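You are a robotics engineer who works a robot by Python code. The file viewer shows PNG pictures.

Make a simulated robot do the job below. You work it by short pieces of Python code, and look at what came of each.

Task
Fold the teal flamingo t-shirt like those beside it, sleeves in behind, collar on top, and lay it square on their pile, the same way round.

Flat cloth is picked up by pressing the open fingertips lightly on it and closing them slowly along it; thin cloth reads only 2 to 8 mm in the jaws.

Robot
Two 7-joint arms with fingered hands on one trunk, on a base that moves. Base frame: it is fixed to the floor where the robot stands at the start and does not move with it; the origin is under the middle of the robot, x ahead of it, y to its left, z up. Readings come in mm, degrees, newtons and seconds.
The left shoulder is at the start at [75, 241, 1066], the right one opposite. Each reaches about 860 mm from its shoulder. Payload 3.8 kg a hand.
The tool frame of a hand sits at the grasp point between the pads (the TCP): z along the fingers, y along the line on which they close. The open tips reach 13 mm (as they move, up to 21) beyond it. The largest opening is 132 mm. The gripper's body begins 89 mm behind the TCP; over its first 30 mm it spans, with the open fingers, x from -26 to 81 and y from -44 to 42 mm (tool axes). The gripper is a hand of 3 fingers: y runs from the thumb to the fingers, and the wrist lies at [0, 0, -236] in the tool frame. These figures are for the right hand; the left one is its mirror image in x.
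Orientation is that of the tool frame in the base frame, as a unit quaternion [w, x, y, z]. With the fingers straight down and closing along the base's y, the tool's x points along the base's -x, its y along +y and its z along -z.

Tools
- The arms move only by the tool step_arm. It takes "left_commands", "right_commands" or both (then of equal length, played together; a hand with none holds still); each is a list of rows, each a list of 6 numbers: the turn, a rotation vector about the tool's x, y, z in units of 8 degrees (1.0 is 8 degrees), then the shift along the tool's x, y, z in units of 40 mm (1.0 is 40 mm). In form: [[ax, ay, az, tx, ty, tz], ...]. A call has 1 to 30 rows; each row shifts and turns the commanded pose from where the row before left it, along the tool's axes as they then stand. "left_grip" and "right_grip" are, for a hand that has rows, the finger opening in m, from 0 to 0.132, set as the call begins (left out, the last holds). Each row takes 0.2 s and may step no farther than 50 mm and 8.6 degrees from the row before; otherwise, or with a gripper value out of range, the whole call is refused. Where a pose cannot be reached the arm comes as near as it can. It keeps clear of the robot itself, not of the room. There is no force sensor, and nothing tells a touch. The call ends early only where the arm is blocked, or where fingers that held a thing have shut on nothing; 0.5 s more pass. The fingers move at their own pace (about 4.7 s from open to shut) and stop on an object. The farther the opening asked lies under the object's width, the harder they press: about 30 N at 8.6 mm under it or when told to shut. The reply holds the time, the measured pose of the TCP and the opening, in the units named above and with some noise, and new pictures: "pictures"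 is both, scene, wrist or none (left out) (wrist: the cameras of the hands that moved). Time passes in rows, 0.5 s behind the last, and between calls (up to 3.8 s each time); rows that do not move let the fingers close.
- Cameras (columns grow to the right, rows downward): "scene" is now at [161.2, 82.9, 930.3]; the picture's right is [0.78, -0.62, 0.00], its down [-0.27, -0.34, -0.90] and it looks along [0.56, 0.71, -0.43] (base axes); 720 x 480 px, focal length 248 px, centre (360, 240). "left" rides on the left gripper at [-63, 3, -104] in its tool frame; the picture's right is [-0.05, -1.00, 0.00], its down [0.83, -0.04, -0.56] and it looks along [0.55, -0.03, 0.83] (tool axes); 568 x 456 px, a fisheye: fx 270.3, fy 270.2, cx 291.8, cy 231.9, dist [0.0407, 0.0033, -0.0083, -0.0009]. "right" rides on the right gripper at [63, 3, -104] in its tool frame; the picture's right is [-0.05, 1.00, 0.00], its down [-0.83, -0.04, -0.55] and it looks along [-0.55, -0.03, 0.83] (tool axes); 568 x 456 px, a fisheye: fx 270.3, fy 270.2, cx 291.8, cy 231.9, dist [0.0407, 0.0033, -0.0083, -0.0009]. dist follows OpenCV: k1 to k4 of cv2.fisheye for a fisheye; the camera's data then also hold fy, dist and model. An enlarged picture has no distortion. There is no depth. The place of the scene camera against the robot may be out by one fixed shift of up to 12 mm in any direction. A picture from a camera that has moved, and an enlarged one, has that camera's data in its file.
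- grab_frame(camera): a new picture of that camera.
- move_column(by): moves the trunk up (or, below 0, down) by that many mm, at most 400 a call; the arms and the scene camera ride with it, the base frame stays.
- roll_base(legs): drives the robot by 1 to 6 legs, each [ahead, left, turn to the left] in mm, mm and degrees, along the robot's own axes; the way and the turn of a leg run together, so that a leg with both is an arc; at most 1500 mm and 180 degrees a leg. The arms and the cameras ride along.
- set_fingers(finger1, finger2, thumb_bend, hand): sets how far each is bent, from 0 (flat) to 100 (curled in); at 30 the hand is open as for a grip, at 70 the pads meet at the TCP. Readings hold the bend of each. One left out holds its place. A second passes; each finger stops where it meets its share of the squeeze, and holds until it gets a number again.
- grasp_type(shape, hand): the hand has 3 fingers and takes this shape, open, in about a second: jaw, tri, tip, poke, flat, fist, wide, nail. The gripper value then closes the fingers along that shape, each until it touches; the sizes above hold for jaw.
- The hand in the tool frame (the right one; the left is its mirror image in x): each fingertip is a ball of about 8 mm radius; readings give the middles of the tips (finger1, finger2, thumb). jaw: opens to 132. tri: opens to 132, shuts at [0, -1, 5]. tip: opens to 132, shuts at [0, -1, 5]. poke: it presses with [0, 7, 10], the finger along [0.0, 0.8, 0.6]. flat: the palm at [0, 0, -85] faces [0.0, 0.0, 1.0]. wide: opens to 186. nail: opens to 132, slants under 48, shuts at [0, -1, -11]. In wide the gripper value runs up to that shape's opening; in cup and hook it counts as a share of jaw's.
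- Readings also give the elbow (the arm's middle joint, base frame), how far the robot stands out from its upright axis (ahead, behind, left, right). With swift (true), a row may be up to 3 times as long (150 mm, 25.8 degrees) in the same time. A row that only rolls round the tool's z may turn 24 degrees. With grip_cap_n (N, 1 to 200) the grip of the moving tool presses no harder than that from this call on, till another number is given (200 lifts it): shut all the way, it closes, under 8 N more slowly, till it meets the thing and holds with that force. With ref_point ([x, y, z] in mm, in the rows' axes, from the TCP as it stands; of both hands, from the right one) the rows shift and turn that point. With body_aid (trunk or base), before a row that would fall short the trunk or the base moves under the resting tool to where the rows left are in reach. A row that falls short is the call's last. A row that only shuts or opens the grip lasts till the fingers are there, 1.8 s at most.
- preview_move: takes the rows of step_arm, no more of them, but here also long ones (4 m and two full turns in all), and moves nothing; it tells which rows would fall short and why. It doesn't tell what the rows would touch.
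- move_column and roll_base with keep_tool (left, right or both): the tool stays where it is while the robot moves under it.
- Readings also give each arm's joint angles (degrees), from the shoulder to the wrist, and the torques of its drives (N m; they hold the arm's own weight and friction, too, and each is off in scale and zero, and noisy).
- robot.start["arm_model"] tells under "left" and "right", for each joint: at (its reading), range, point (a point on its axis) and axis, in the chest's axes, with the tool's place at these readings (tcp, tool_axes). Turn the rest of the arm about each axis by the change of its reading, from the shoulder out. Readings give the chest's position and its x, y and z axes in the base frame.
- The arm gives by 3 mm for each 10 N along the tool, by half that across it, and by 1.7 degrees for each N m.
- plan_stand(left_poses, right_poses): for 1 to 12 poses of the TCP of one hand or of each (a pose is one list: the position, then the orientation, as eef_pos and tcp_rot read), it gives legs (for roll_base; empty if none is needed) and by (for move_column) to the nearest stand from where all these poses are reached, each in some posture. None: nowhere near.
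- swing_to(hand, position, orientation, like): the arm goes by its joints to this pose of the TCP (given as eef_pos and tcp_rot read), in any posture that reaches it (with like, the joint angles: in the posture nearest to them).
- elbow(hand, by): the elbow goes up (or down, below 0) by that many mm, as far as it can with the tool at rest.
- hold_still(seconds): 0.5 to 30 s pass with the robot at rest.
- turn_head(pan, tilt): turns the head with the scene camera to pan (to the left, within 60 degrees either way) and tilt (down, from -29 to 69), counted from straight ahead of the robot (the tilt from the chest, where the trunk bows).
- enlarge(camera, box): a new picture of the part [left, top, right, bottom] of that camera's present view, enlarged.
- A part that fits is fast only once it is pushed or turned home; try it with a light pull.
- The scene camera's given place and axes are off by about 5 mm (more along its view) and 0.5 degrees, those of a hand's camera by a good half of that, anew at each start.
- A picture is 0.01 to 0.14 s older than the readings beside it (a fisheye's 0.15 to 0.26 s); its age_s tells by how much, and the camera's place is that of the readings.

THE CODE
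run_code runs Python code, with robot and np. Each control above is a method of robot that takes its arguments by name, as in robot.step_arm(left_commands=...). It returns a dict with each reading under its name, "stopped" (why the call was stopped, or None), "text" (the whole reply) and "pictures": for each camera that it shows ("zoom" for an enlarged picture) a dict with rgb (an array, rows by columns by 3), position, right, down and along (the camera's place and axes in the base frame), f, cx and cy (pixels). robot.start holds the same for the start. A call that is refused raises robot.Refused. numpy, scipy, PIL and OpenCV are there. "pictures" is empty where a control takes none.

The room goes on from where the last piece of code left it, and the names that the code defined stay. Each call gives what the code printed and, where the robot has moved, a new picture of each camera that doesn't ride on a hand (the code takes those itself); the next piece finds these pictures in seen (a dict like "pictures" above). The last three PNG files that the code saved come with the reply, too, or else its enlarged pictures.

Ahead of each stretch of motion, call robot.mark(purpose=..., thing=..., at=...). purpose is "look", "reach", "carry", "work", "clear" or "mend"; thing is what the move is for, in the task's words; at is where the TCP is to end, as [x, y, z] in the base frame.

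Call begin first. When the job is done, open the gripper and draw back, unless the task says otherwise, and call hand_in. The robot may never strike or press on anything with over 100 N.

Request:
begin()

```text
The code runs in /workdir/runs/start0.
t: 0.0
left_eef_pos: [392.6, 452.2, 996.1]
left_tcp_rot: [0.004, 0.003, 1.0, -0.002]
left_grip_width: 131.9
left_shape: jaw
left_bend: [30.0, 30.0, 30.0]
left_fingertips: [[-12.0, 74.2, 5.2], [12.1, 74.1, 4.8], [0.6, -74.5, 3.5]]
left_joint angles: [48.0, 130.0, -22.3, 107.4, -54.2, 81.1, -76.6]
left_joint torques: [5.09, 13.07, 5.09, -2.89, 0.14, 0.12, -0.1]
left_elbow: [96.0, 500.1, 1259.2]
right_eef_pos: [364.4, 69.1, 1034.8]
right_tcp_rot: [0.004, -0.002, 1.0, 0.001]
right_grip_width: 131.9
right_shape: jaw
right_bend: [30.0, 30.0, 30.0]
right_fingertips: [[11.9, 73.1, 5.5], [-12.1, 73.2, 5.1], [0.2, -74.8, 3.7]]
right_joint angles: [138.1, 34.4, -69.3, 99.4, 114.8, -96.2, 8.4]
right_joint torques: [12.57, 6.27, 8.39, -2.7, 0.03, -0.01, 0.01]
right_elbow: [380.1, -226.0, 1225.9]
trunk travel left (down, up): [-377.0, 105.0]
robot x, y, heading: [1.0, -0.8, 0.1]
stands out: [480.0, 280.0, 570.0, 310.0]
chest position: [40.6, -0.2, 1076.3]
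chest axes: [[0.8945, 0.0, -0.4471], [0.0, 1.0, 0.0], [0.4471, 0.0, 0.8945]]
head pan, tilt: [51.5, 25.6]
at 0 s; pictures: scene
```

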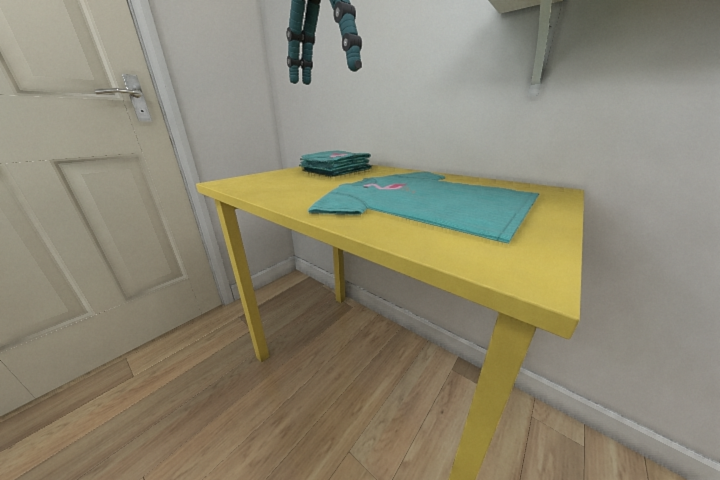

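```python
import json
print(robot.start.keys())
print({k:v for k,v in robot.start['pictures']['scene'].items() if k!='rgb'})
print(robot.start['arm_model'])
from PIL import Image
r=robot.enlarge(camera='scene',box=[280,130,400,210]); Image.fromarray(r['pictures']['zoom']['rgb']).save('z1.png')
print({k:v for k,v in r['pictures']['zoom'].items() if k!='rgb'})
r=robot.enlarge(camera='scene',box=[290,130,560,280]); Image.fromarray(r['pictures']['zoom']['rgb']).save('z2.png')
a=robot.grab_frame(camera='left'); b=robot.grab_frame(camera='right')
Image.fromarray(np.hstack([a['pictures']['left']['rgb'],b['pictures']['right']['rgb']])).save('w.png')
print({k:v for k,v in a['pictures']['left'].items() if k!='rgb'})
print(a.keys())
```

```text
dict_keys(['stopped', 'text', 't', 'left_eef_pos', 'left_tcp_rot', 'left_grip_width', 'left_shape', 'left_bend', 'left_fingertips', 'left_joint angles', 'left_joint torques', 'left_elbow', 'right_eef_pos', 'right_tcp_rot', 'right_grip_width', 'right_shape', 'right_bend', 'right_fingertips', 'right_joint angles', 'right_joint torques', 'right_elbow', 'trunk travel left (down, up)', 'robot x, y, heading', 'stands out', 'chest position', 'chest axes', 'head pan, tilt', 'pictures', 'arm_model'])
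{'position': array([161.2,  82.9, 930.3]), 'right': array([ 0.7822, -0.623 ,  0.    ]), 'down': array([-0.2697, -0.3386, -0.9015]), 'along': array([ 0.5616,  0.7051, -0.4328]), 'f': 248.2, 'cx': 360.0, 'cy': 240.0, 'age_s': 0.05}
{'left': {'at': [47.98, 129.99, -22.27, 107.4, -54.23, 81.08, -76.56], 'range': [[-66.0, 170.0], [-23.0, 147.0], [-147.0, 147.0], [2.0, 144.0], [-164.0, 164.0], [-115.0, 115.0], [-172.0, 172.0]], 'point': [[20.0, 173.9, 0.0], [35.2, 240.9, 6.4], [7.3, 318.7, 56.8], [-31.6, 500.3, 188.3], [56.1, 500.7, 235.7], [243.3, 453.3, 296.2], [268.3, 453.1, 247.3]], 'axis': [[0.0, -0.9553, -0.2955], [0.6694, -0.2195, 0.7097], [0.2879, -0.8041, -0.5202], [0.3801, 0.5945, -0.7086], [-0.9249, 0.2345, -0.2993], [0.2126, 0.9716, 0.1043], [-0.4548, 0.0039, 0.8906]], 'slides': [False, False, False, False, False, False, False], 'tcp': [350.7, 452.4, 85.7], 'tool_axes': [[-0.8906, 0.0045, -0.4548], [0.0058, 1.0, -0.0014], [0.4548, -0.0039, -0.8906]]}, 'right': {'at': [138.15, 34.37, -69.27, 99.4, 114.81, -96.23, 8.42], 'range': [[-66.0, 170.0], [-23.0, 147.0], [-147.0, 147.0], [2.0, 144.0], [-164.0, 164.0], [-115.0, 115.0], [-172.0, 172.0]], 'point': [[20.0, -173.9, 0.0], [33.6, -232.4, 34.0], [95.3, -239.3, 108.2], [236.8, -226.4, 286.0], [237.6, -130.2, 312.1], [200.7, 68.7, 318.3], [225.7, 68.8, 269.3]], 'axis': [[0.0, -0.9553, 0.2955], [0.7449, -0.1972, -0.6374], [0.6375, -0.0718, 0.7671], [-0.7664, -0.1616, 0.6217], [-0.1824, 0.9828, 0.0307], [0.8807, 0.1494, 0.4495], [0.4544, 0.0017, -0.8908]], 'slides': [False, False, False, False, False, False, False], 'tcp': [308.1, 69.1, 107.7], 'tool_axes': [[-0.8908, -0.0031, -0.4544], [-0.0035, 1.0, 0.0002], [0.4544, 0.0017, -0.8908]]}}
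{'position': array([161.2,  82.9, 930.3]), 'right': array([ 0.7822, -0.623 ,  0.    ]), 'down': array([-0.2697, -0.3386, -0.9015]), 'along': array([ 0.5616,  0.7051, -0.4328]), 'f': 1489.0, 'cx': 480.0, 'cy': 660.0, 'age_s': 0.05}
{'position': array([ 454.8,  455.3, 1100.5]), 'right': array([ 0.0463, -0.999 ,  0.0051]), 'down': array([-0.836 , -0.0359,  0.5475]), 'along': array([-0.5467, -0.0296, -0.8368]), 'f': 270.3, 'cx': 291.8, 'cy': 231.9, 'fy': 270.2, 'dist': array([ 0.0407,  0.0033, -0.0083, -0.0009]), 'model': 'fisheye', 'age_s': 0.2}
dict_keys(['stopped', 'text', 'taken', 'pictures'])
at 0 s; pictures: z1.png, z2.png, w.png
```

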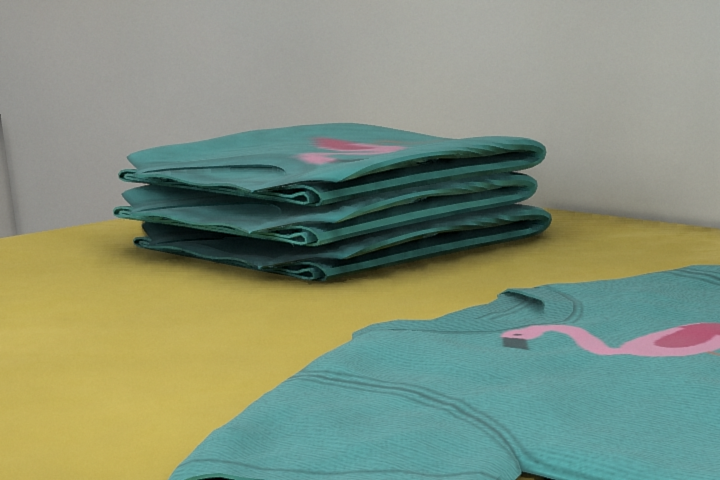

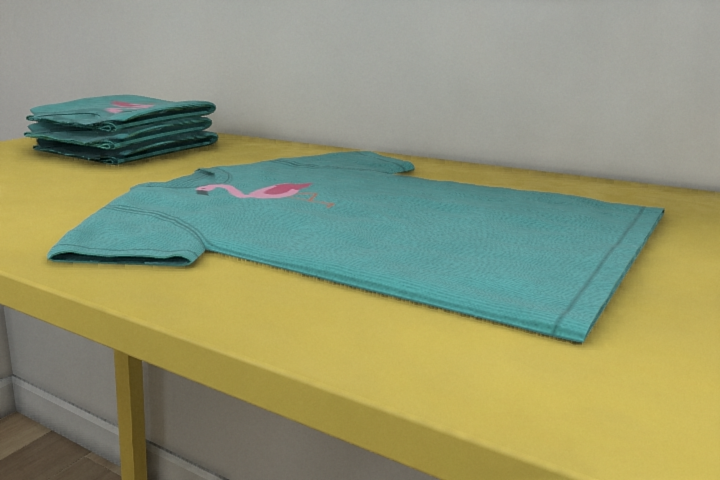

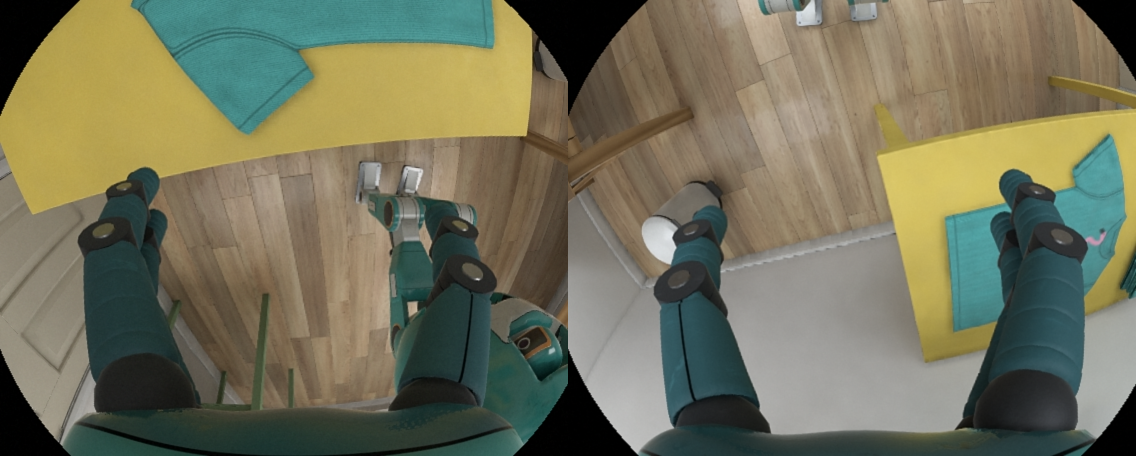

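```python
import cv2
from scipy.spatial.transform import Rotation as Rot
np.set_printoptions(precision=1,suppress=True)
S0=robot.grab_frame(camera='scene')['pictures']['scene']; L0=a['pictures']['left']; R0=b['pictures']['right']
def ray(p,u,v):
    if p.get('model')=='fisheye':
        K=np.array([[p['f'],0,p['cx']],[0,p['fy'],p['cy']],[0,0,1]])
        x=(u-p['cx'])/p['f']; y=(v-p['cy'])/p['fy']; td=np.hypot(x,y); th=td; k=p['dist']
        for i in range(20):
            th=th-(th*(1+k[0]*th**2+k[1]*th**4+k[2]*th**6+k[3]*th**8)-td)/(1+3*k[0]*th**2+5*k[1]*th**4+7*k[2]*th**6+9*k[3]*th**8)
        d=np.array([np.sin(th)*x/max(td,1e-9),np.sin(th)*y/max(td,1e-9),np.cos(th)])
    else:
        d=np.array([(u-p['cx'])/p['f'],(v-p['cy'])/p['f'],1.])
    w=d[0]*p['right']+d[1]*p['down']+d[2]*p['along']
    return np.array(p['position'],float),w/np.linalg.norm(w)
def onz(p,u,v,z):
    o,d=ray(p,u,v); return o+d*(z-o[2])/d[2]
def proj(p,P):
    P=np.atleast_2d(P)-p['position']; x=P@p['right']; y=P@p['down']; z=P@p['along']
    if p.get('model')=='fisheye':
        r=np.hypot(x,y); th=np.arctan2(r,z); k=p['dist']; td=th*(1+k[0]*th**2+k[1]*th**4+k[2]*th**6+k[3]*th**8)
        return np.stack([p['cx']+p['f']*td*x/np.maximum(r,1e-9),p['cy']+p['fy']*td*y/np.maximum(r,1e-9)],-1)
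    z=np.where(z>1,z,np.nan)
    return np.stack([p['cx']+p['f']*x/z,p['cy']+p['f']*y/z],-1)
def tri(*obs):
    A=np.zeros((3,3)); B=np.zeros(3); rs=[]
    for p,u,v in obs:
        o,d=ray(p,u,v); M=np.eye(3)-np.outer(d,d); A+=M; B+=M@o; rs.append((o,M))
    X=np.linalg.solve(A,B); return X,[round(float(np.linalg.norm(M@(X-o))),1) for o,M in rs]
def up(p,box,s,name):
    im=Image.fromarray(p['rgb']).crop(box); im=im.resize((im.width*s,im.height*s),Image.LANCZOS); im.save(name)
print('hem near',tri((S0,508.5,242),(L0,492,47),(R0,946-568,216)))
print('hem far',tri((S0,539,193),(R0,954-568,331)))
print('sleeve tip',tri((S0,308,212),(L0,247,134),(R0,1110-568,134)))
print('sleeve low',tri((S0,361,213),(L0,314,77),(R0,1072-568,170)))
print('table near right',tri((S0,579,319),(L0,527,135),(R0,878-568,155)))
print('table near left',tri((S0,196,184),(L0,33,214)))
print('table far right',tri((S0,584,190),(R0,925-568,361)))
Image.fromarray(S0['rgb']).resize((1440,960),Image.LANCZOS).save('s.png')
up(L0,(0,0,568,260),2,'l.png'); up(R0,(280,60,568,400),3,'r.png')
```

```text
hem near (array([531.6, 201. , 771.3]), [0.8, 4.7, 4.7])
hem far (array([841.9, 268.6, 778.8]), [0.6, 0.6])
sleeve tip (array([371.7, 508.6, 767.4]), [2.2, 7.9, 6.0])
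sleeve low (array([445. , 431.1, 770.9]), [3.3, 7.5, 4.8])
table near right (array([426.9,  91.9, 766.4]), [1.9, 4.5, 4.1])
table near left (array([243.6, 967.3, 755.9]), [5.9, 5.9])
table far right (array([990. , 216.5, 773. ]), [1.3, 1.3])
at 0 s; pictures: s.png, l.png, r.png
```

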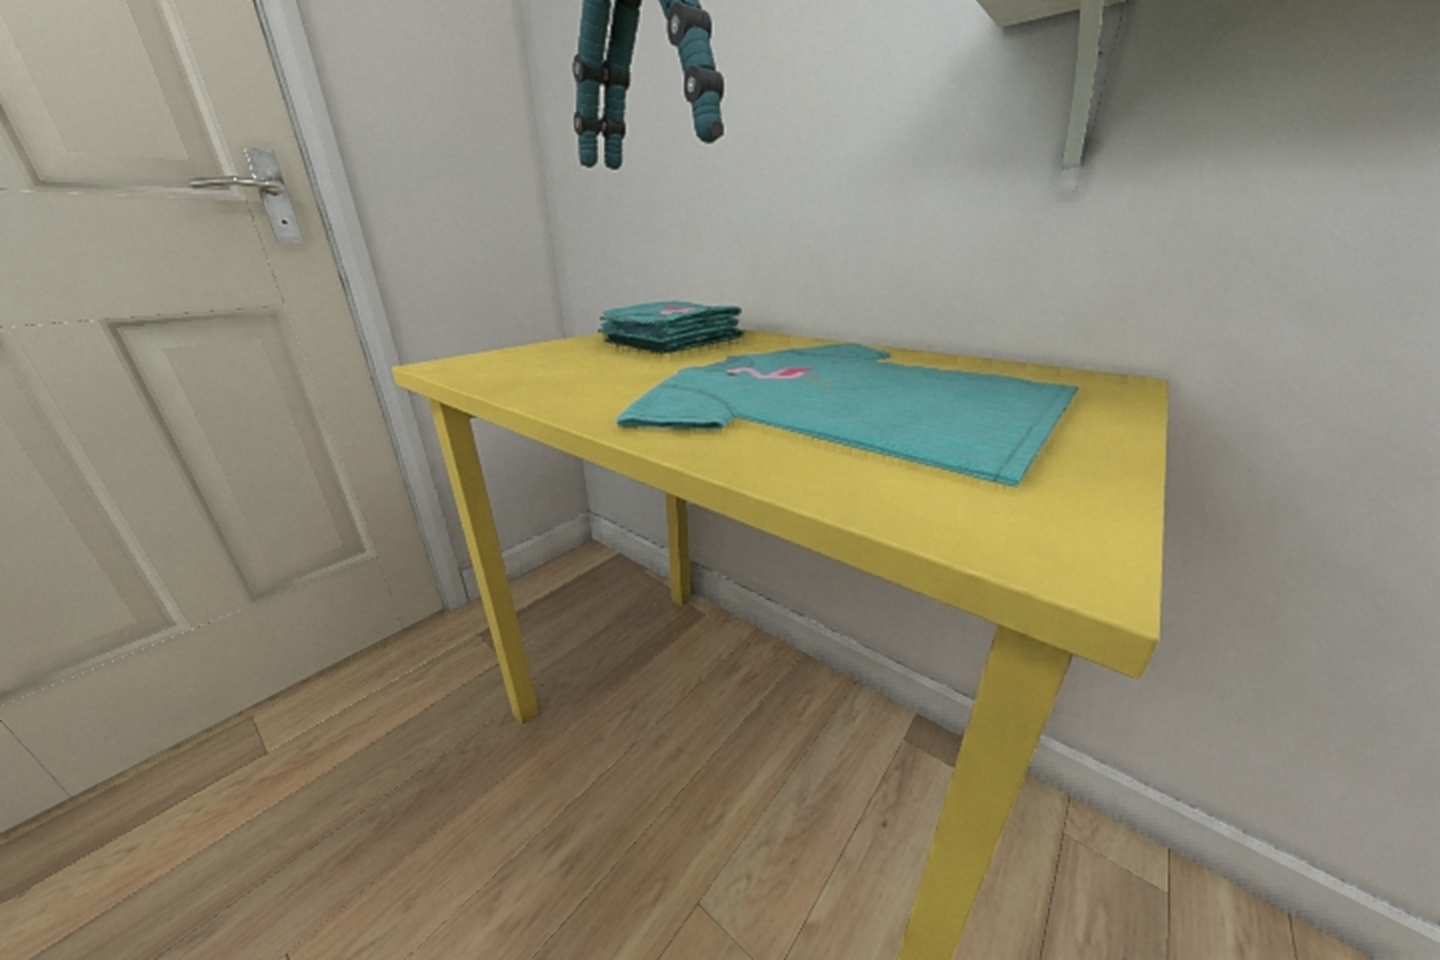

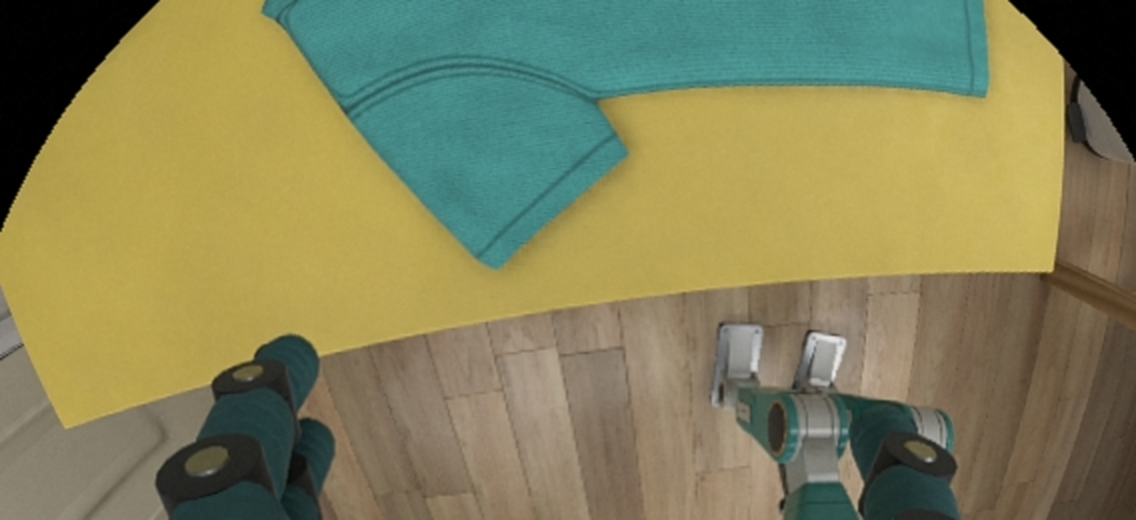

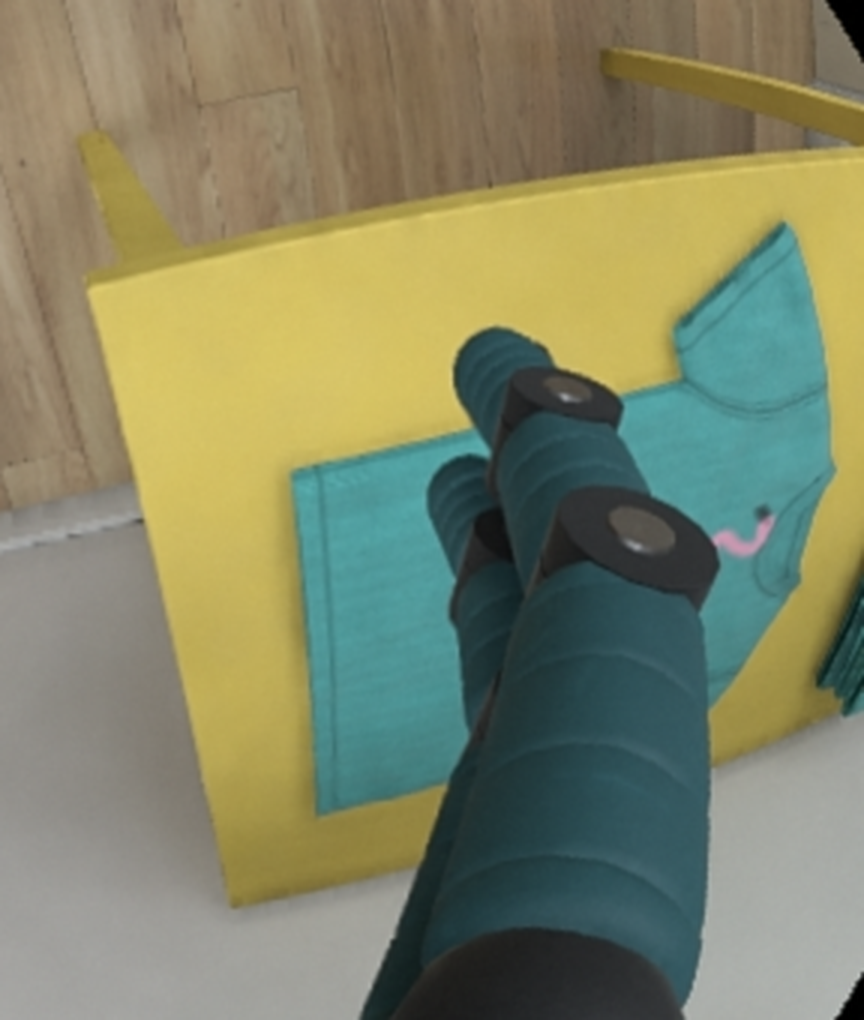

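```python
def ortho(p,z,x0,x1,y0,y1,s=1.0,T=None):
    # picture: up = +x, left = +y
    xs=np.arange(x1,x0,-1/s); ys=np.arange(y1,y0,-1/s)
    X,Y=np.meshgrid(xs,ys,indexing='ij'); P=np.stack([X,Y,np.full_like(X,z)],-1).reshape(-1,3)
    if T is not None: P=T(P)
    uv=proj(p,P).reshape(len(xs),len(ys),2).astype(np.float32)
    uv=np.nan_to_num(uv,nan=-10)
    im=cv2.remap(p['rgb'],uv[...,0]-0.0,uv[...,1]-0.0,cv2.INTER_CUBIC)
    return im
def grid(im,x0,x1,y0,y1,s=1.0,step=50):
    im=im.copy()
    for x in range(int(np.ceil(x0/step)*step),int(x1),step):
        r=int((x1-x)*s); ov=im.copy(); cv2.line(ov,(0,r),(im.shape[1],r),(255,255,255),1); im=cv2.addWeighted(ov,.3,im,.7,0); cv2.putText(im,str(x),(2,r-2),0,.4,(255,0,0),1)
    for y in range(int(np.ceil(y0/step)*step),int(y1),step):
        c=int((y1-y)*s); ov=im.copy(); cv2.line(ov,(c,0),(c,im.shape[0]),(255,255,255),1); im=cv2.addWeighted(ov,.3,im,.7,0); cv2.putText(im,str(y),(c+2,12),0,.4,(255,0,0),1)
    return im
Z1=robot.enlarge(camera='scene',box=[180,130,600,410])['pictures']['zoom']
Image.fromarray(grid(ortho(Z1,765,200,1100,0,1200),200,1100,0,1200)).save('o.png')
Z2=robot.enlarge(camera='scene',box=[295,138,377,192])['pictures']['zoom']
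Image.fromarray(Z2['rgb']).resize((1440,int(1440*Z2['rgb'].shape[0]/Z2['rgb'].shape[1])),Image.LANCZOS).save('z1.png')
print(Z2['rgb'].shape,Z2['f'],Z2['cx'],Z2['cy'])
Image.fromarray(np.vstack([grid(ortho(L0,765,200,800,0,1200),200,800,0,1200),grid(ortho(R0,765,300,1100,0,1200),300,1100,0,1200)])).save('o2.png')
```

```text
(480, 720, 3) 2179.0 570.7 898.5
at 0 s; pictures: o.png, z1.png, o2.png
```

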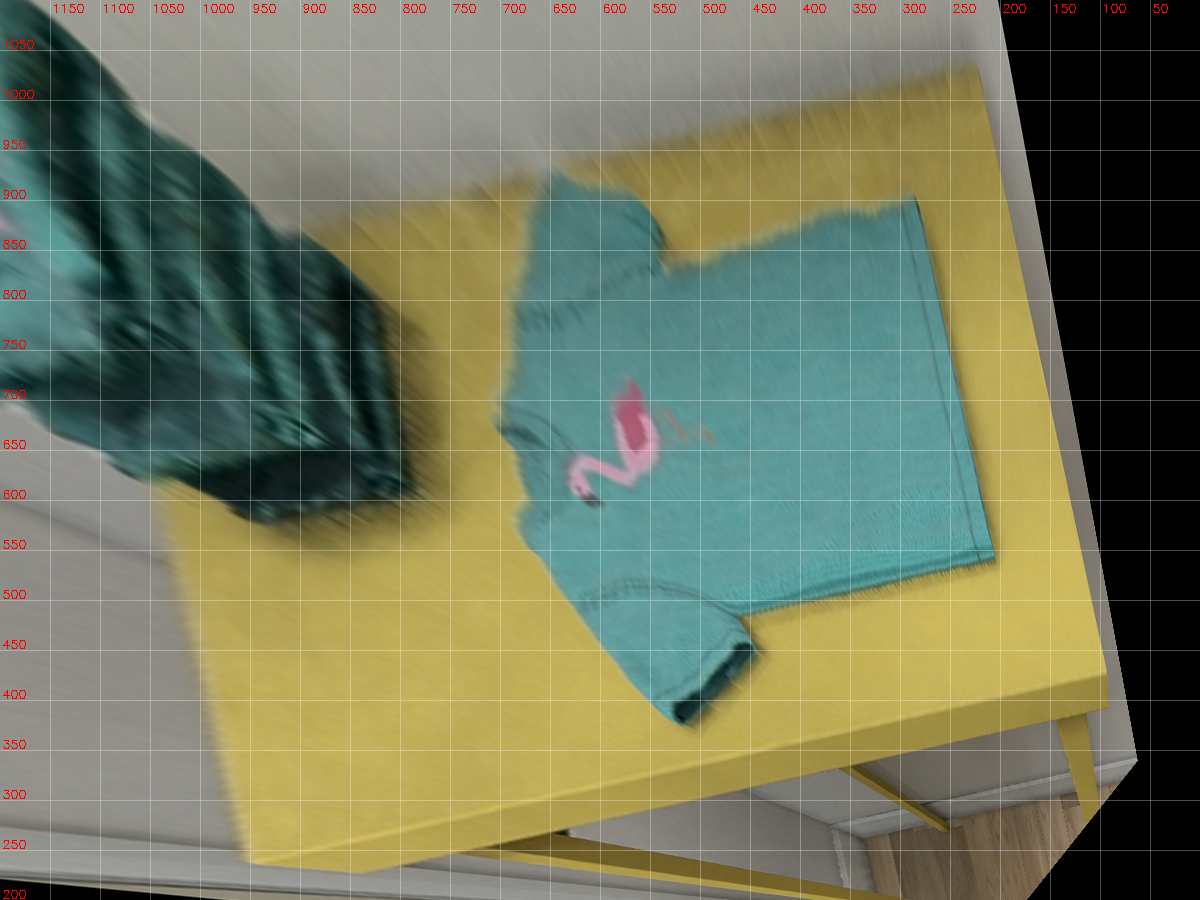

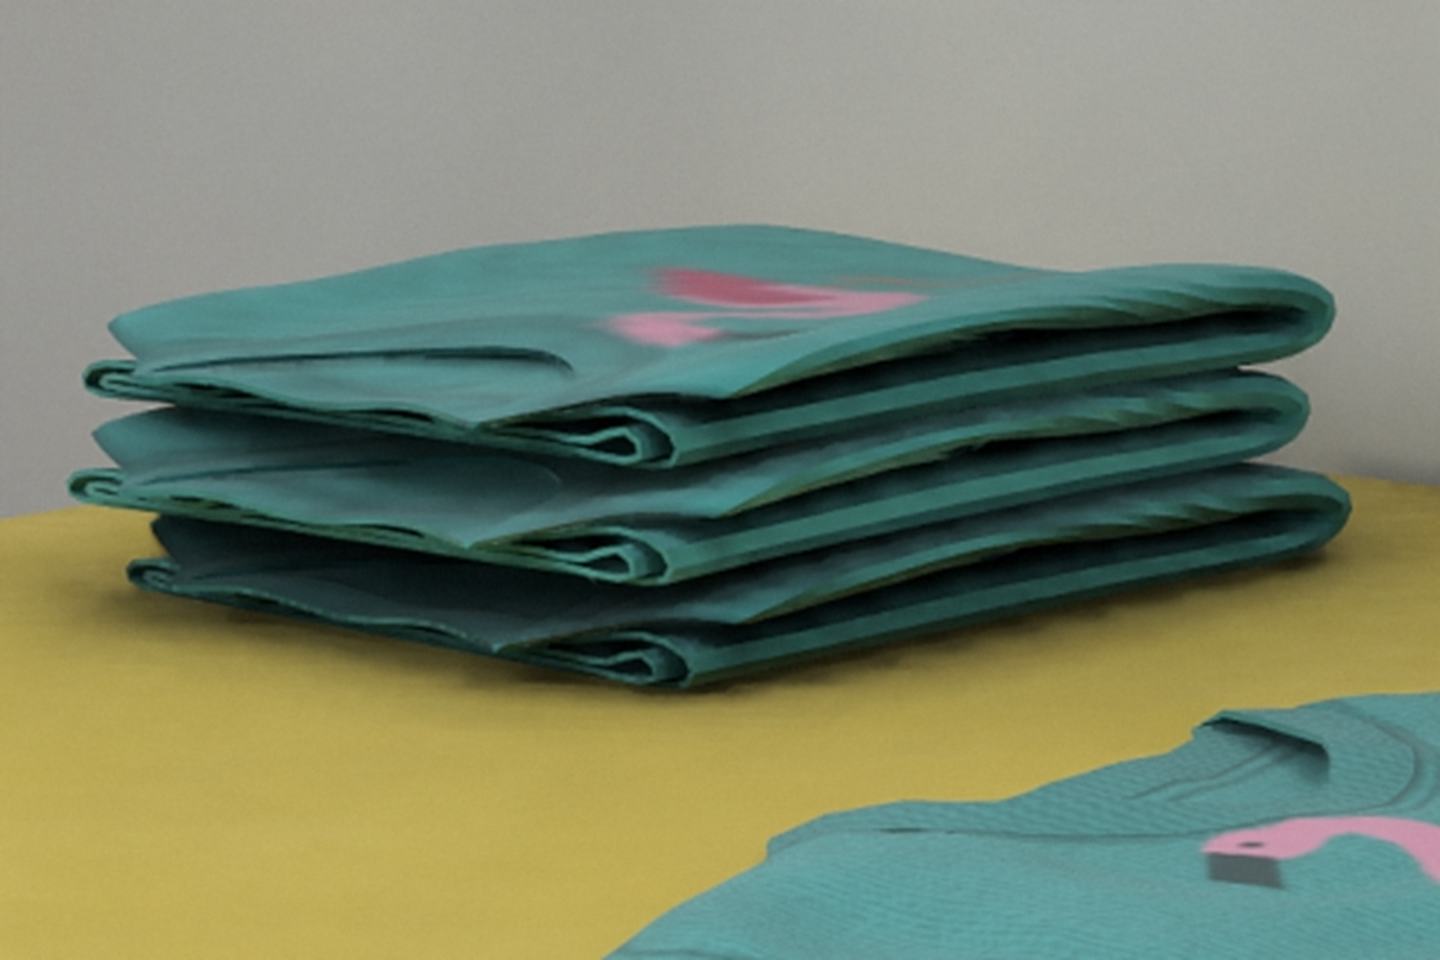

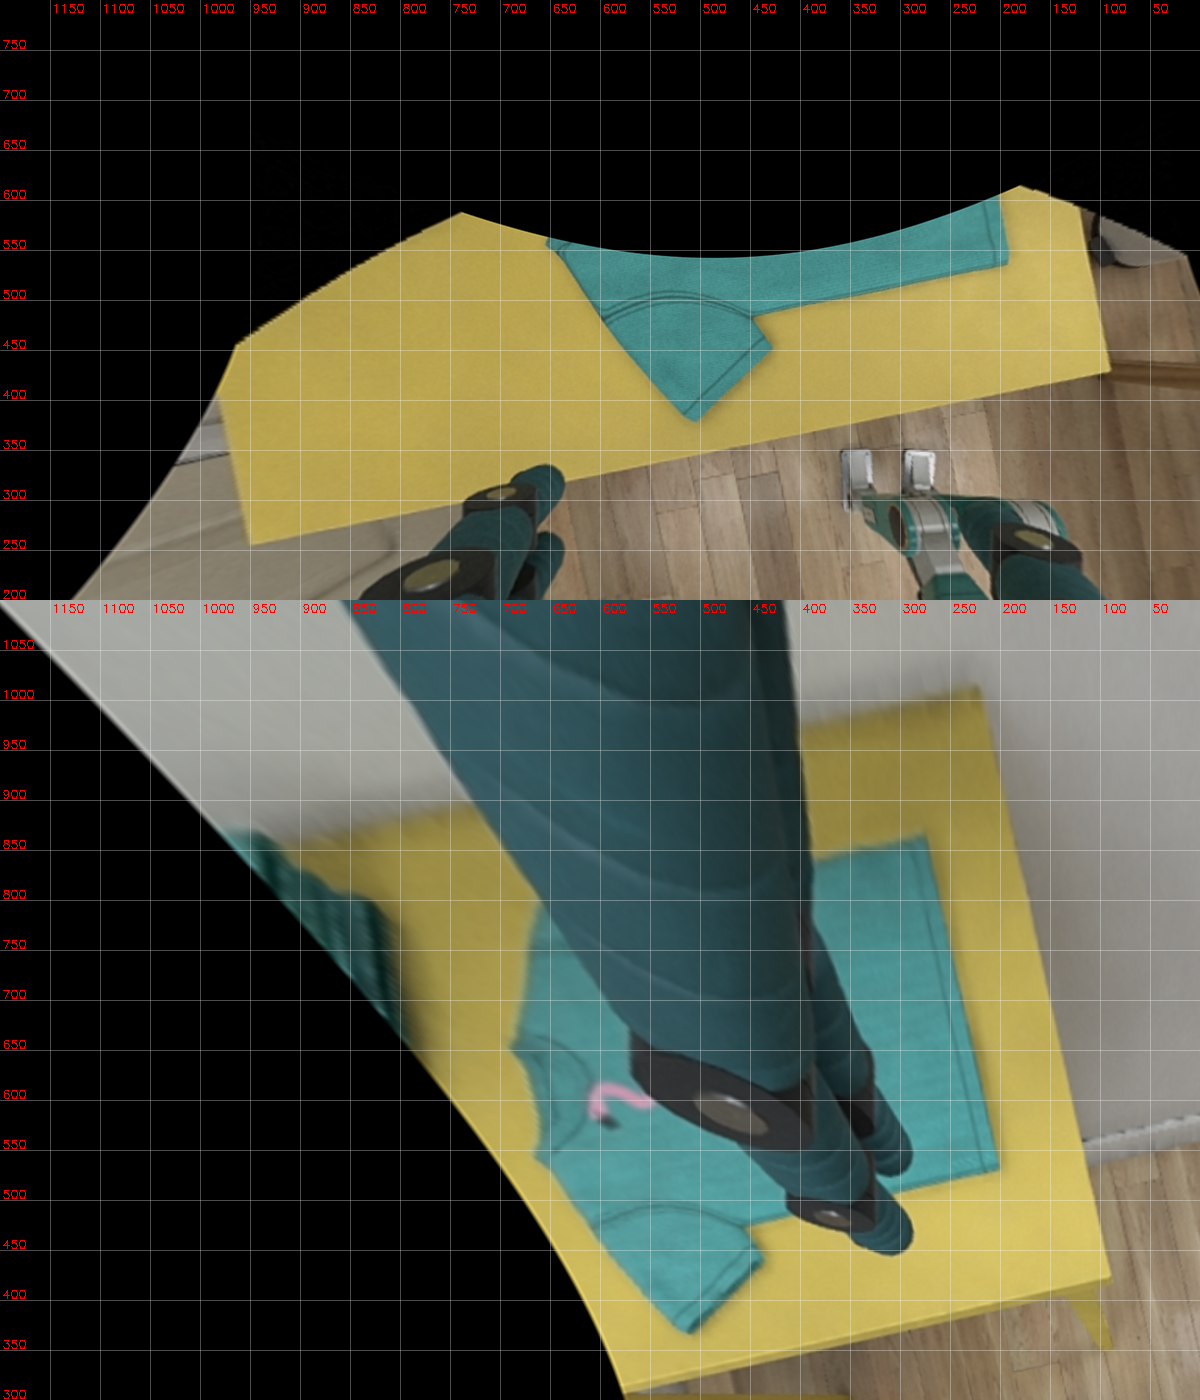

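```python
ZT=765.
print(onz(L0,527,135,ZT),onz(L0,33,214,ZT),onz(R0,878-568,155,ZT),onz(R0,925-568,361,ZT),onz(S0,579,319,ZT),onz(S0,196,184,ZT),onz(S0,584,190,ZT))
TH=np.radians(12.0); O=np.array([427.,91.,0])
EU=np.array([np.cos(TH),np.sin(TH),0]); EV=np.array([-np.sin(TH),np.cos(TH),0]); EZ=np.array([0,0,1.])
RT=np.stack([EU,EV,EZ],1)
def B(P): return np.asarray(P,float)@RT.T+O
def Tt(P): return (np.asarray(P,float)-O)@RT
def onu(p,u,v,U):
    o,d=ray(p,u,v); o=Tt(o); d=d@RT; return o+d*(U-o[0])/d[0]
print('bracket bottom',onu(S0,535,95,605),'shelf corner at wall',onu(S0,501,13,605),onu(S0,562,1,605))
print('wall corner',Tt(onz(S0,295,257,90)),Tt(onz(S0,295,268,0)),'door wall',Tt(onz(S0,222,305,0)),Tt(onz(S0,0,417,0)))
print('legs',Tt(onz(S0,263,361,0)),Tt(onz(S0,340,302,0)),Tt(onz(R0,878-568,105,0)))
print('robot',Tt([0,0,0]))
for n,(u,v) in dict(nr=(690,690),nl=(135,590),fr=(1340,550)).items(): print(n,Tt(onz(Z2,u/2,v/2,ZT)))
print('top near right',onu(Z2,340,205,310),'top far right',onu(Z2,660,135,530))
Image.fromarray(grid(ortho(Z1,772,-50,650,-50,950,T=B),-50,650,-50,950)).save('o.png')
Image.fromarray(np.vstack([grid(ortho(L0,770,-50,350,-50,950,T=B),-50,350,-50,950),grid(ortho(R0,770,-50,650,-50,950,T=B),-50,650,-50,950)])).save('o2.png')
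Z3=robot.enlarge(camera='scene',box=[440,0,720,187])['pictures']['zoom']; Image.fromarray(Z3['rgb']).save('z3.png')
```

```text
[430.7  87.4 765. ] [255.5 946.9 765. ] [423.   91.5 765. ] [1005.2  221.   765. ] [429.   93.8 765. ] [237.3 942.7 765. ] [1031.1  221.8  765. ]
bracket bottom [605.  169.9 991. ] shelf corner at wall [ 605.   292.8 1179.4] [ 605.   165.7 1176.1]
wall corner [ 599.1 1332.3   90. ] [ 594.3 1342.4    0. ] door wall [  93. 1341.    0.] [-663.2 1341.6   -0. ]
legs [ 41.9 837.1   0. ] [531.8 848.2   0. ] [37.2 41.2  0. ]
robot [-436.6   -0.2    0. ]
nr [318.2 633.6 765. ]
nl [317.6 794.2 765. ]
fr [514.1 630.2 765. ]
top near right [310.  624.6 816.8] top far right [530. 649. 820.]
at 0 s; pictures: o.png, o2.png, z3.png
```

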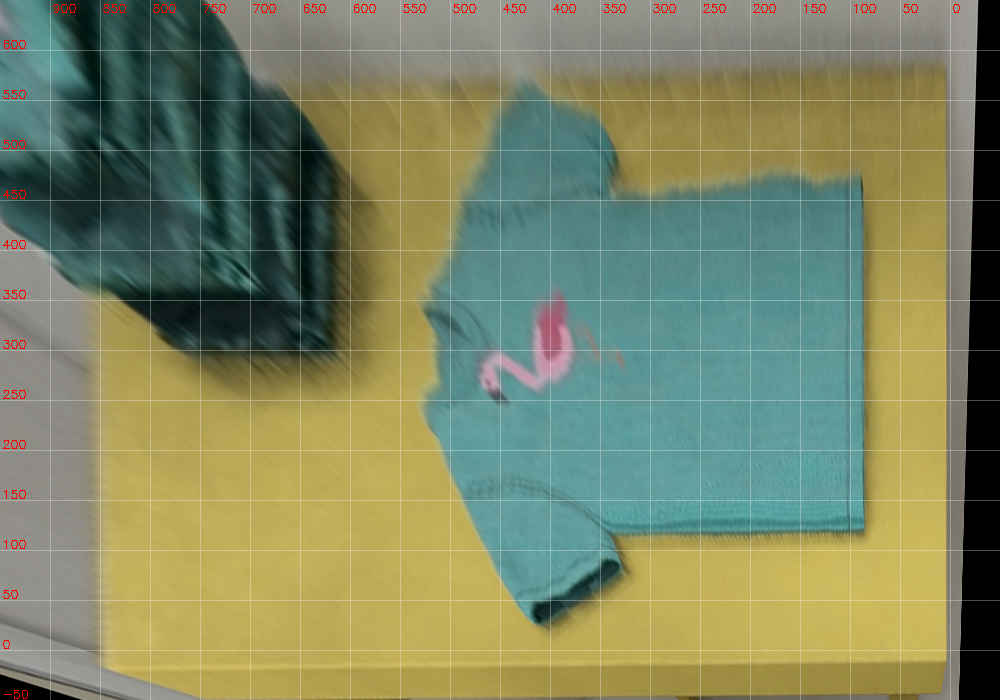

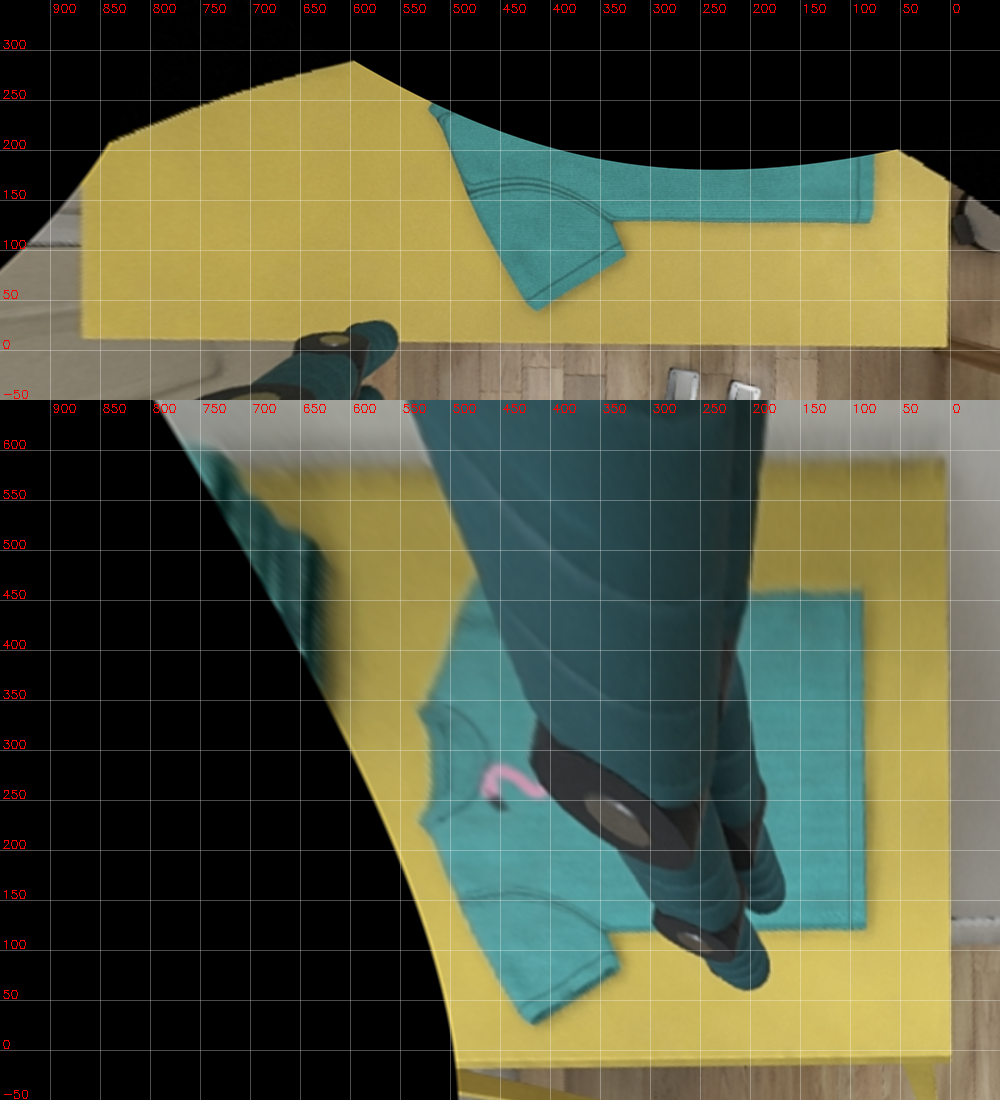

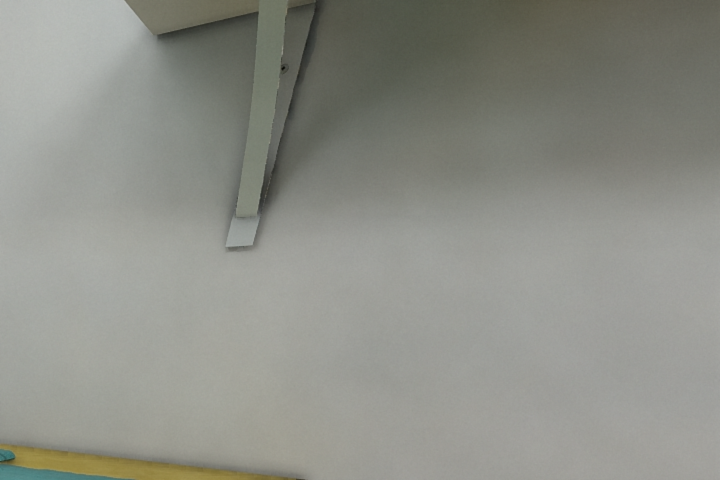

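```python
from scipy.optimize import least_squares
AM=robot.start['arm_model']
def fk_chest(h,q):
    m=AM[h]; R=np.eye(3); t=np.zeros(3); pts=[]
    for i in range(7):
        p=np.array(m['point'][i]); ax=np.array(m['axis'][i]); ax=ax/np.linalg.norm(ax)
        pts.append(R@p+t)
        Ri=Rot.from_rotvec(ax*np.radians(q[i]-m['at'][i])).as_matrix()
        t=R@(p-Ri@p)+t; R=R@Ri
    return R@np.array(m['tcp'])+t, R@np.array(m['tool_axes']).T, np.array(pts)
st=robot.start
CH0=(np.array(st['chest position']),np.array(st['chest axes']).T)
def chest_at(u,v,hd=0,ch=CH0):
    # chest pose in table frame for a base at (u,v), heading hd to the table's u
    Rz=Rot.from_euler('z',hd,degrees=True).as_matrix()
    return Rz@ch[0]+np.array([u,v,0]), Rz@ch[1]
def fk(h,q,ch):
    p,R,pts=fk_chest(h,q); return ch[1]@p+ch[0], ch[1]@R, pts@ch[1].T+ch[0]
def ik(h,P,R,ch,q0,w=0.03):
    rg=np.array(AM[h]['range']); q0=np.clip(q0,rg[:,0]+3.1,rg[:,1]-3.1)
    def f(q):
        p,r,_=fk(h,q,ch)
        return np.r_[p-P,Rot.from_matrix(r@R.T).as_rotvec()*300,w*(q-q0)]
    s=least_squares(f,q0,bounds=(rg[:,0]+3,rg[:,1]-3),max_nfev=60)
    return s.x,np.linalg.norm(s.fun[:6])
def TR(yaw,pitch=0,roll=0):
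    # table frame. yaw: heading of tool y from +u (deg, CCW); pitch>0: fingers point to +u ; roll>0: fingers point to +v
    y=np.array([np.cos(np.radians(yaw)),np.sin(np.radians(yaw)),0]); z=np.array([0,0,-1.]); R=np.stack([np.cross(y,z),y,z],1)
    return Rot.from_euler('x',roll,degrees=True).as_matrix()@Rot.from_euler('y',-pitch,degrees=True).as_matrix()@R
print(fk('left',st['left_joint angles'],CH0)[0],fk('right',st['right_joint angles'],CH0)[0])
ch=chest_at(-270,260)
pathL=[(72,408,780,0),(40,408,1000,30),(-30,408,1130,60),(150,408,1050,45),(400,408,900,20),(300,408,900,20),(190,408,800,30)]
pathR=[(152,103,780,0),(60,103,950,30),(-30,103,1050,60),(150,103,980,45),(380,103,830,20),(330,103,850,20),(280,103,790,30)]
for h,path in (('left',pathL),('right',pathR)):
  for yaw in (180,0):
    for q0 in ([48,100,-22,107,-54,81,0],[100,50,-60,100,115,-90,0]):
        q=np.array(q0,float); print(h,yaw)
        for (u,v,z,p) in path:
            q,e=ik(h,np.array([u,v,z]),TR(yaw,p),ch,q); print('   ',q.round(),round(e,1),fk(h,q,ch)[2][3].round())
```

```text
[392.5 452.2 996.2] [ 364.6   68.7 1034.5]
left 180
    [  70.   56.  -46.  137. -107.  106.   88.] 0.0 [ 35. 696. 943.]
    [123.  60. -46. 141. -73. 112. 111.] 67.8 [  89.  642. 1181.]
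    [167.  61. -48. 141. -56. 112. 121.] 82.7 [ -26.  618. 1348.]
    [116.  66. -44. 141. -99. 112.  95.] 27.5 [  73.  678. 1158.]
    [ 104.   51.  -59.   81. -110.   88.   51.] 0.0 [ 115.  621. 1071.]
    [  99.   60.  -56.  108. -108.   93.   67.] 0.0 [  88.  672. 1069.]
    [  81.   63.  -63.  137. -135.   93.   90.] 0.0 [  50.  706. 1000.]
left 180
    [ 94.  66. -74. 138.  79. -84. -86.] 0.0 [  62.  705. 1052.]
    [ 123.   60.  -46.  141.  106. -112.  -69.] 67.7 [  89.  642. 1181.]
    [ 167.   61.  -48.  141.  124. -112.  -59.] 82.7 [ -26.  618. 1348.]
    [ 116.   66.  -44.  141.   81. -112.  -85.] 27.4 [  74.  678. 1158.]
    [ 104.   51.  -59.   81.   70.  -88. -129.] 0.0 [ 115.  621. 1071.]
    [  99.   60.  -56.  108.   72.  -93. -113.] 0.0 [  88.  672. 1069.]
    [ 81.  63. -63. 137.  45. -93. -90.] 0.0 [  50.  706. 1000.]
left 0
    [  78.   61.  -56.  138. -104.   97.  -89.] 0.0 [ 47. 704. 986.]
    [123.  60. -46. 141. -74. 112. -69.] 67.8 [  89.  641. 1181.]
    [167.  61. -48. 141. -56. 112. -59.] 82.7 [ -26.  617. 1348.]
    [116.  66. -44. 141. -99. 112. -85.] 27.4 [  74.  678. 1158.]
    [ 104.   51.  -59.   81. -110.   88. -129.] 0.0 [ 115.  621. 1071.]
    [  99.   60.  -56.  108. -108.   93. -113.] 0.0 [  88.  672. 1069.]
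    [  81.   63.  -63.  137. -135.   93.  -90.] 0.0 [  51.  706. 1000.]
left 0
    [ 83.  63. -62. 138.  77. -93.  92.] 0.0 [  53.  706. 1007.]
    [ 123.   60.  -46.  141.  106. -112.  111.] 67.7 [  89.  641. 1181.]
    [ 167.   61.  -48.  141.  124. -112.  122.] 82.6 [ -25.  617. 1348.]
    [ 116.   66.  -44.  141.   81. -112.   95.] 27.3 [  74.  678. 1158.]
    [104.  51. -59.  81.  70. -88.  51.] 0.0 [ 115.  621. 1071.]
    [ 99.  60. -56. 108.  72. -93.  67.] 0.0 [  88.  672. 1069.]
    [ 81.  63. -63. 137.  45. -93.  90.] 0.0 [  51.  706. 1000.]
right 180
    [  75.   57.  -47.  122. -106.  102.   75.] 0.0 [  49. -173.  964.]
    [109.  59. -48. 141. -87. 112. 105.] 78.7 [  96. -136. 1119.]
    [167.  35. -59. 141. -58. 112. 147.] 133.7 [   2.   48. 1359.]
    [ 103.   62.  -45.  141. -111.  112.   92.] 54.6 [  84. -158. 1096.]
    [  93.   51.  -55.   87. -117.   85.   54.] 0.0 [ 101. -119. 1021.]
    [  92.   56.  -54.  101. -116.   90.   61.] 0.0 [  88. -145. 1028.]
    [  80.   59.  -57.  119. -135.   85.   75.] 0.0 [  55. -176.  986.]
right 180
    [  95.   66.  -73.  123.   82.  -83. -101.] 0.0 [  67. -181. 1057.]
    [ 109.   59.  -48.  141.   93. -112.  -75.] 78.7 [  96. -136. 1119.]
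    [ 167.   35.  -59.  141.  122. -112.  -33.] 133.7 [   2.   48. 1359.]
    [ 103.   62.  -45.  141.   69. -112.  -88.] 54.6 [  84. -158. 1096.]
    [  93.   51.  -55.   87.   63.  -85. -126.] 0.0 [ 101. -119. 1021.]
    [  92.   56.  -54.  101.   64.  -90. -119.] 0.0 [  88. -145. 1028.]
    [  80.   59.  -57.  119.   45.  -85. -105.] 0.0 [  55. -176.  986.]
right 0
    [  82.   61.  -56.  122. -103.   95. -103.] 0.0 [  56. -180.  998.]
    [109.  59. -48. 141. -87. 112. -76.] 78.7 [  96. -136. 1119.]
    [167.  35. -59. 141. -58. 112. -33.] 133.7 [   2.   48. 1359.]
    [ 103.   62.  -45.  141. -111.  112.  -88.] 54.6 [  84. -158. 1096.]
    [  93.   51.  -55.   87. -117.   85. -126.] 0.0 [ 101. -119. 1021.]
    [  92.   56.  -54.  101. -116.   90. -119.] 0.0 [  88. -145. 1028.]
    [  80.   59.  -57.  119. -135.   85. -105.] 0.0 [  55. -176.  986.]
right 0
    [ 88.  64. -64. 122.  80. -89.  78.] 0.0 [  62. -182. 1028.]
    [ 109.   59.  -48.  141.   93. -112.  105.] 78.7 [  96. -136. 1119.]
    [ 167.   35.  -59.  141.  122. -112.  147.] 133.7 [   2.   48. 1359.]
    [ 103.   62.  -45.  141.   69. -112.   92.] 54.6 [  84. -158. 1096.]
    [ 93.  51. -55.  87.  63. -85.  54.] 0.0 [ 101. -119. 1021.]
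    [ 92.  56. -54. 101.  64. -90.  61.] 0.0 [  88. -145. 1028.]
    [ 80.  59. -57. 119.  45. -85.  75.] 0.0 [  55. -176.  986.]
at 0 s; pictures: none, as the robot has not moved
```

```python
Image.fromarray(np.vstack([grid(ortho(L0,0,-1500,700,-1000,1500,s=.4,T=B),-1500,700,-1000,1500,s=.4,step=200),grid(ortho(R0,0,-700,700,-1000,1500,s=.4,T=B),-700,700,-1000,1500,s=.4,step=200)])).save('floor.png')
for px in [(265,294),(222,372),(291,369),(176,300)]: print(Tt(onz(L0,*px,0)))
ch=chest_at(-400,260)
pathL=[(72,408,780,15),(40,408,1000,35),(-10,408,1270,75),(150,408,1130,60),(430,408,900,35),(300,408,900,30),(190,408,800,30)]
pathR=[(152,103,780,15),(60,103,930,35),(-10,103,1190,75),(110,103,1060,60),(400,103,830,35),(330,103,850,30),(280,103,790,30)]
for h,path in (('left',pathL),('right',pathR)):
        q=np.array(st[h+'_joint angles']); print(h)
        if h=='left': q[6]=60
        for (u,v,z,p) in path:
            q,e=ik(h,np.array([u,v,z]),TR(180,p),ch,q); print('   ',q.round(),round(e,1),fk(h,q,ch)[2][[3,5]].round().tolist())
```

```text
[-1010.9   687.1     0. ]
[-1937.   1292.3     0. ]
[-1936.5   687.3     0. ]
[-997.4 1272.7    0. ]
left
    [ -63.  144.   79.  121. -107.   59.   81.] 36.3 [[-107.0, 702.0, 1141.0], [-3.0, 449.0, 1019.0]]
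    [-39. 139.  93. 134. -98.  81.  91.] 0.0 [[-142.0, 702.0, 1220.0], [-96.0, 408.0, 1194.0]]
    [ -13.  137.  109.  134. -101.  100.   88.] 0.0 [[-204.0, 701.0, 1283.0], [-238.0, 408.0, 1331.0]]
    [ -35.  141.   93.  122. -117.   79.   84.] 0.0 [[-144.0, 693.0, 1235.0], [-55.0, 408.0, 1248.0]]
    [ -63.  144.   87.   87. -107.   39.   53.] 173.2 [[-106.0, 700.0, 1145.0], [137.0, 535.0, 1091.0]]
    [ -62.  144.   90.   96. -105.   53.   59.] 94.2 [[-106.0, 699.0, 1149.0], [106.0, 494.0, 1102.0]]
    [ -63.  144.   78.  111. -119.   50.   80.] 60.0 [[-107.0, 702.0, 1141.0], [41.0, 471.0, 1021.0]]
right
    [ 115.   62.  -98.  107.   77.  -63. -105.] 0.0 [[-38.0, -142.0, 1121.0], [91.0, 103.0, 1008.0]]
    [  84.   59.  -36.  141.   59. -112.  -97.] 4.7 [[-64.0, -172.0, 1012.0], [-70.0, 105.0, 1125.0]]
    [ 148.   72.  -54.  141.   80. -112.  -85.] 58.4 [[-120.0, -156.0, 1276.0], [-209.0, 127.0, 1314.0]]
    [  95.   61.  -34.  141.   46. -112. -103.] 8.1 [[-52.0, -166.0, 1063.0], [-87.0, 105.0, 1183.0]]
    [  96.   34.  -45.   51.   44.  -67. -146.] 0.1 [[-3.0, -29.0, 1002.0], [264.0, 103.0, 1024.0]]
    [  91.   42.  -44.   73.   48.  -82. -137.] 0.0 [[-18.0, -79.0, 995.0], [212.0, 103.0, 1055.0]]
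    [  81.   45.  -45.   87.   43.  -81. -129.] 0.0 [[-45.0, -109.0, 955.0], [162.0, 103.0, 995.0]]
at 0 s; pictures: floor.png
```

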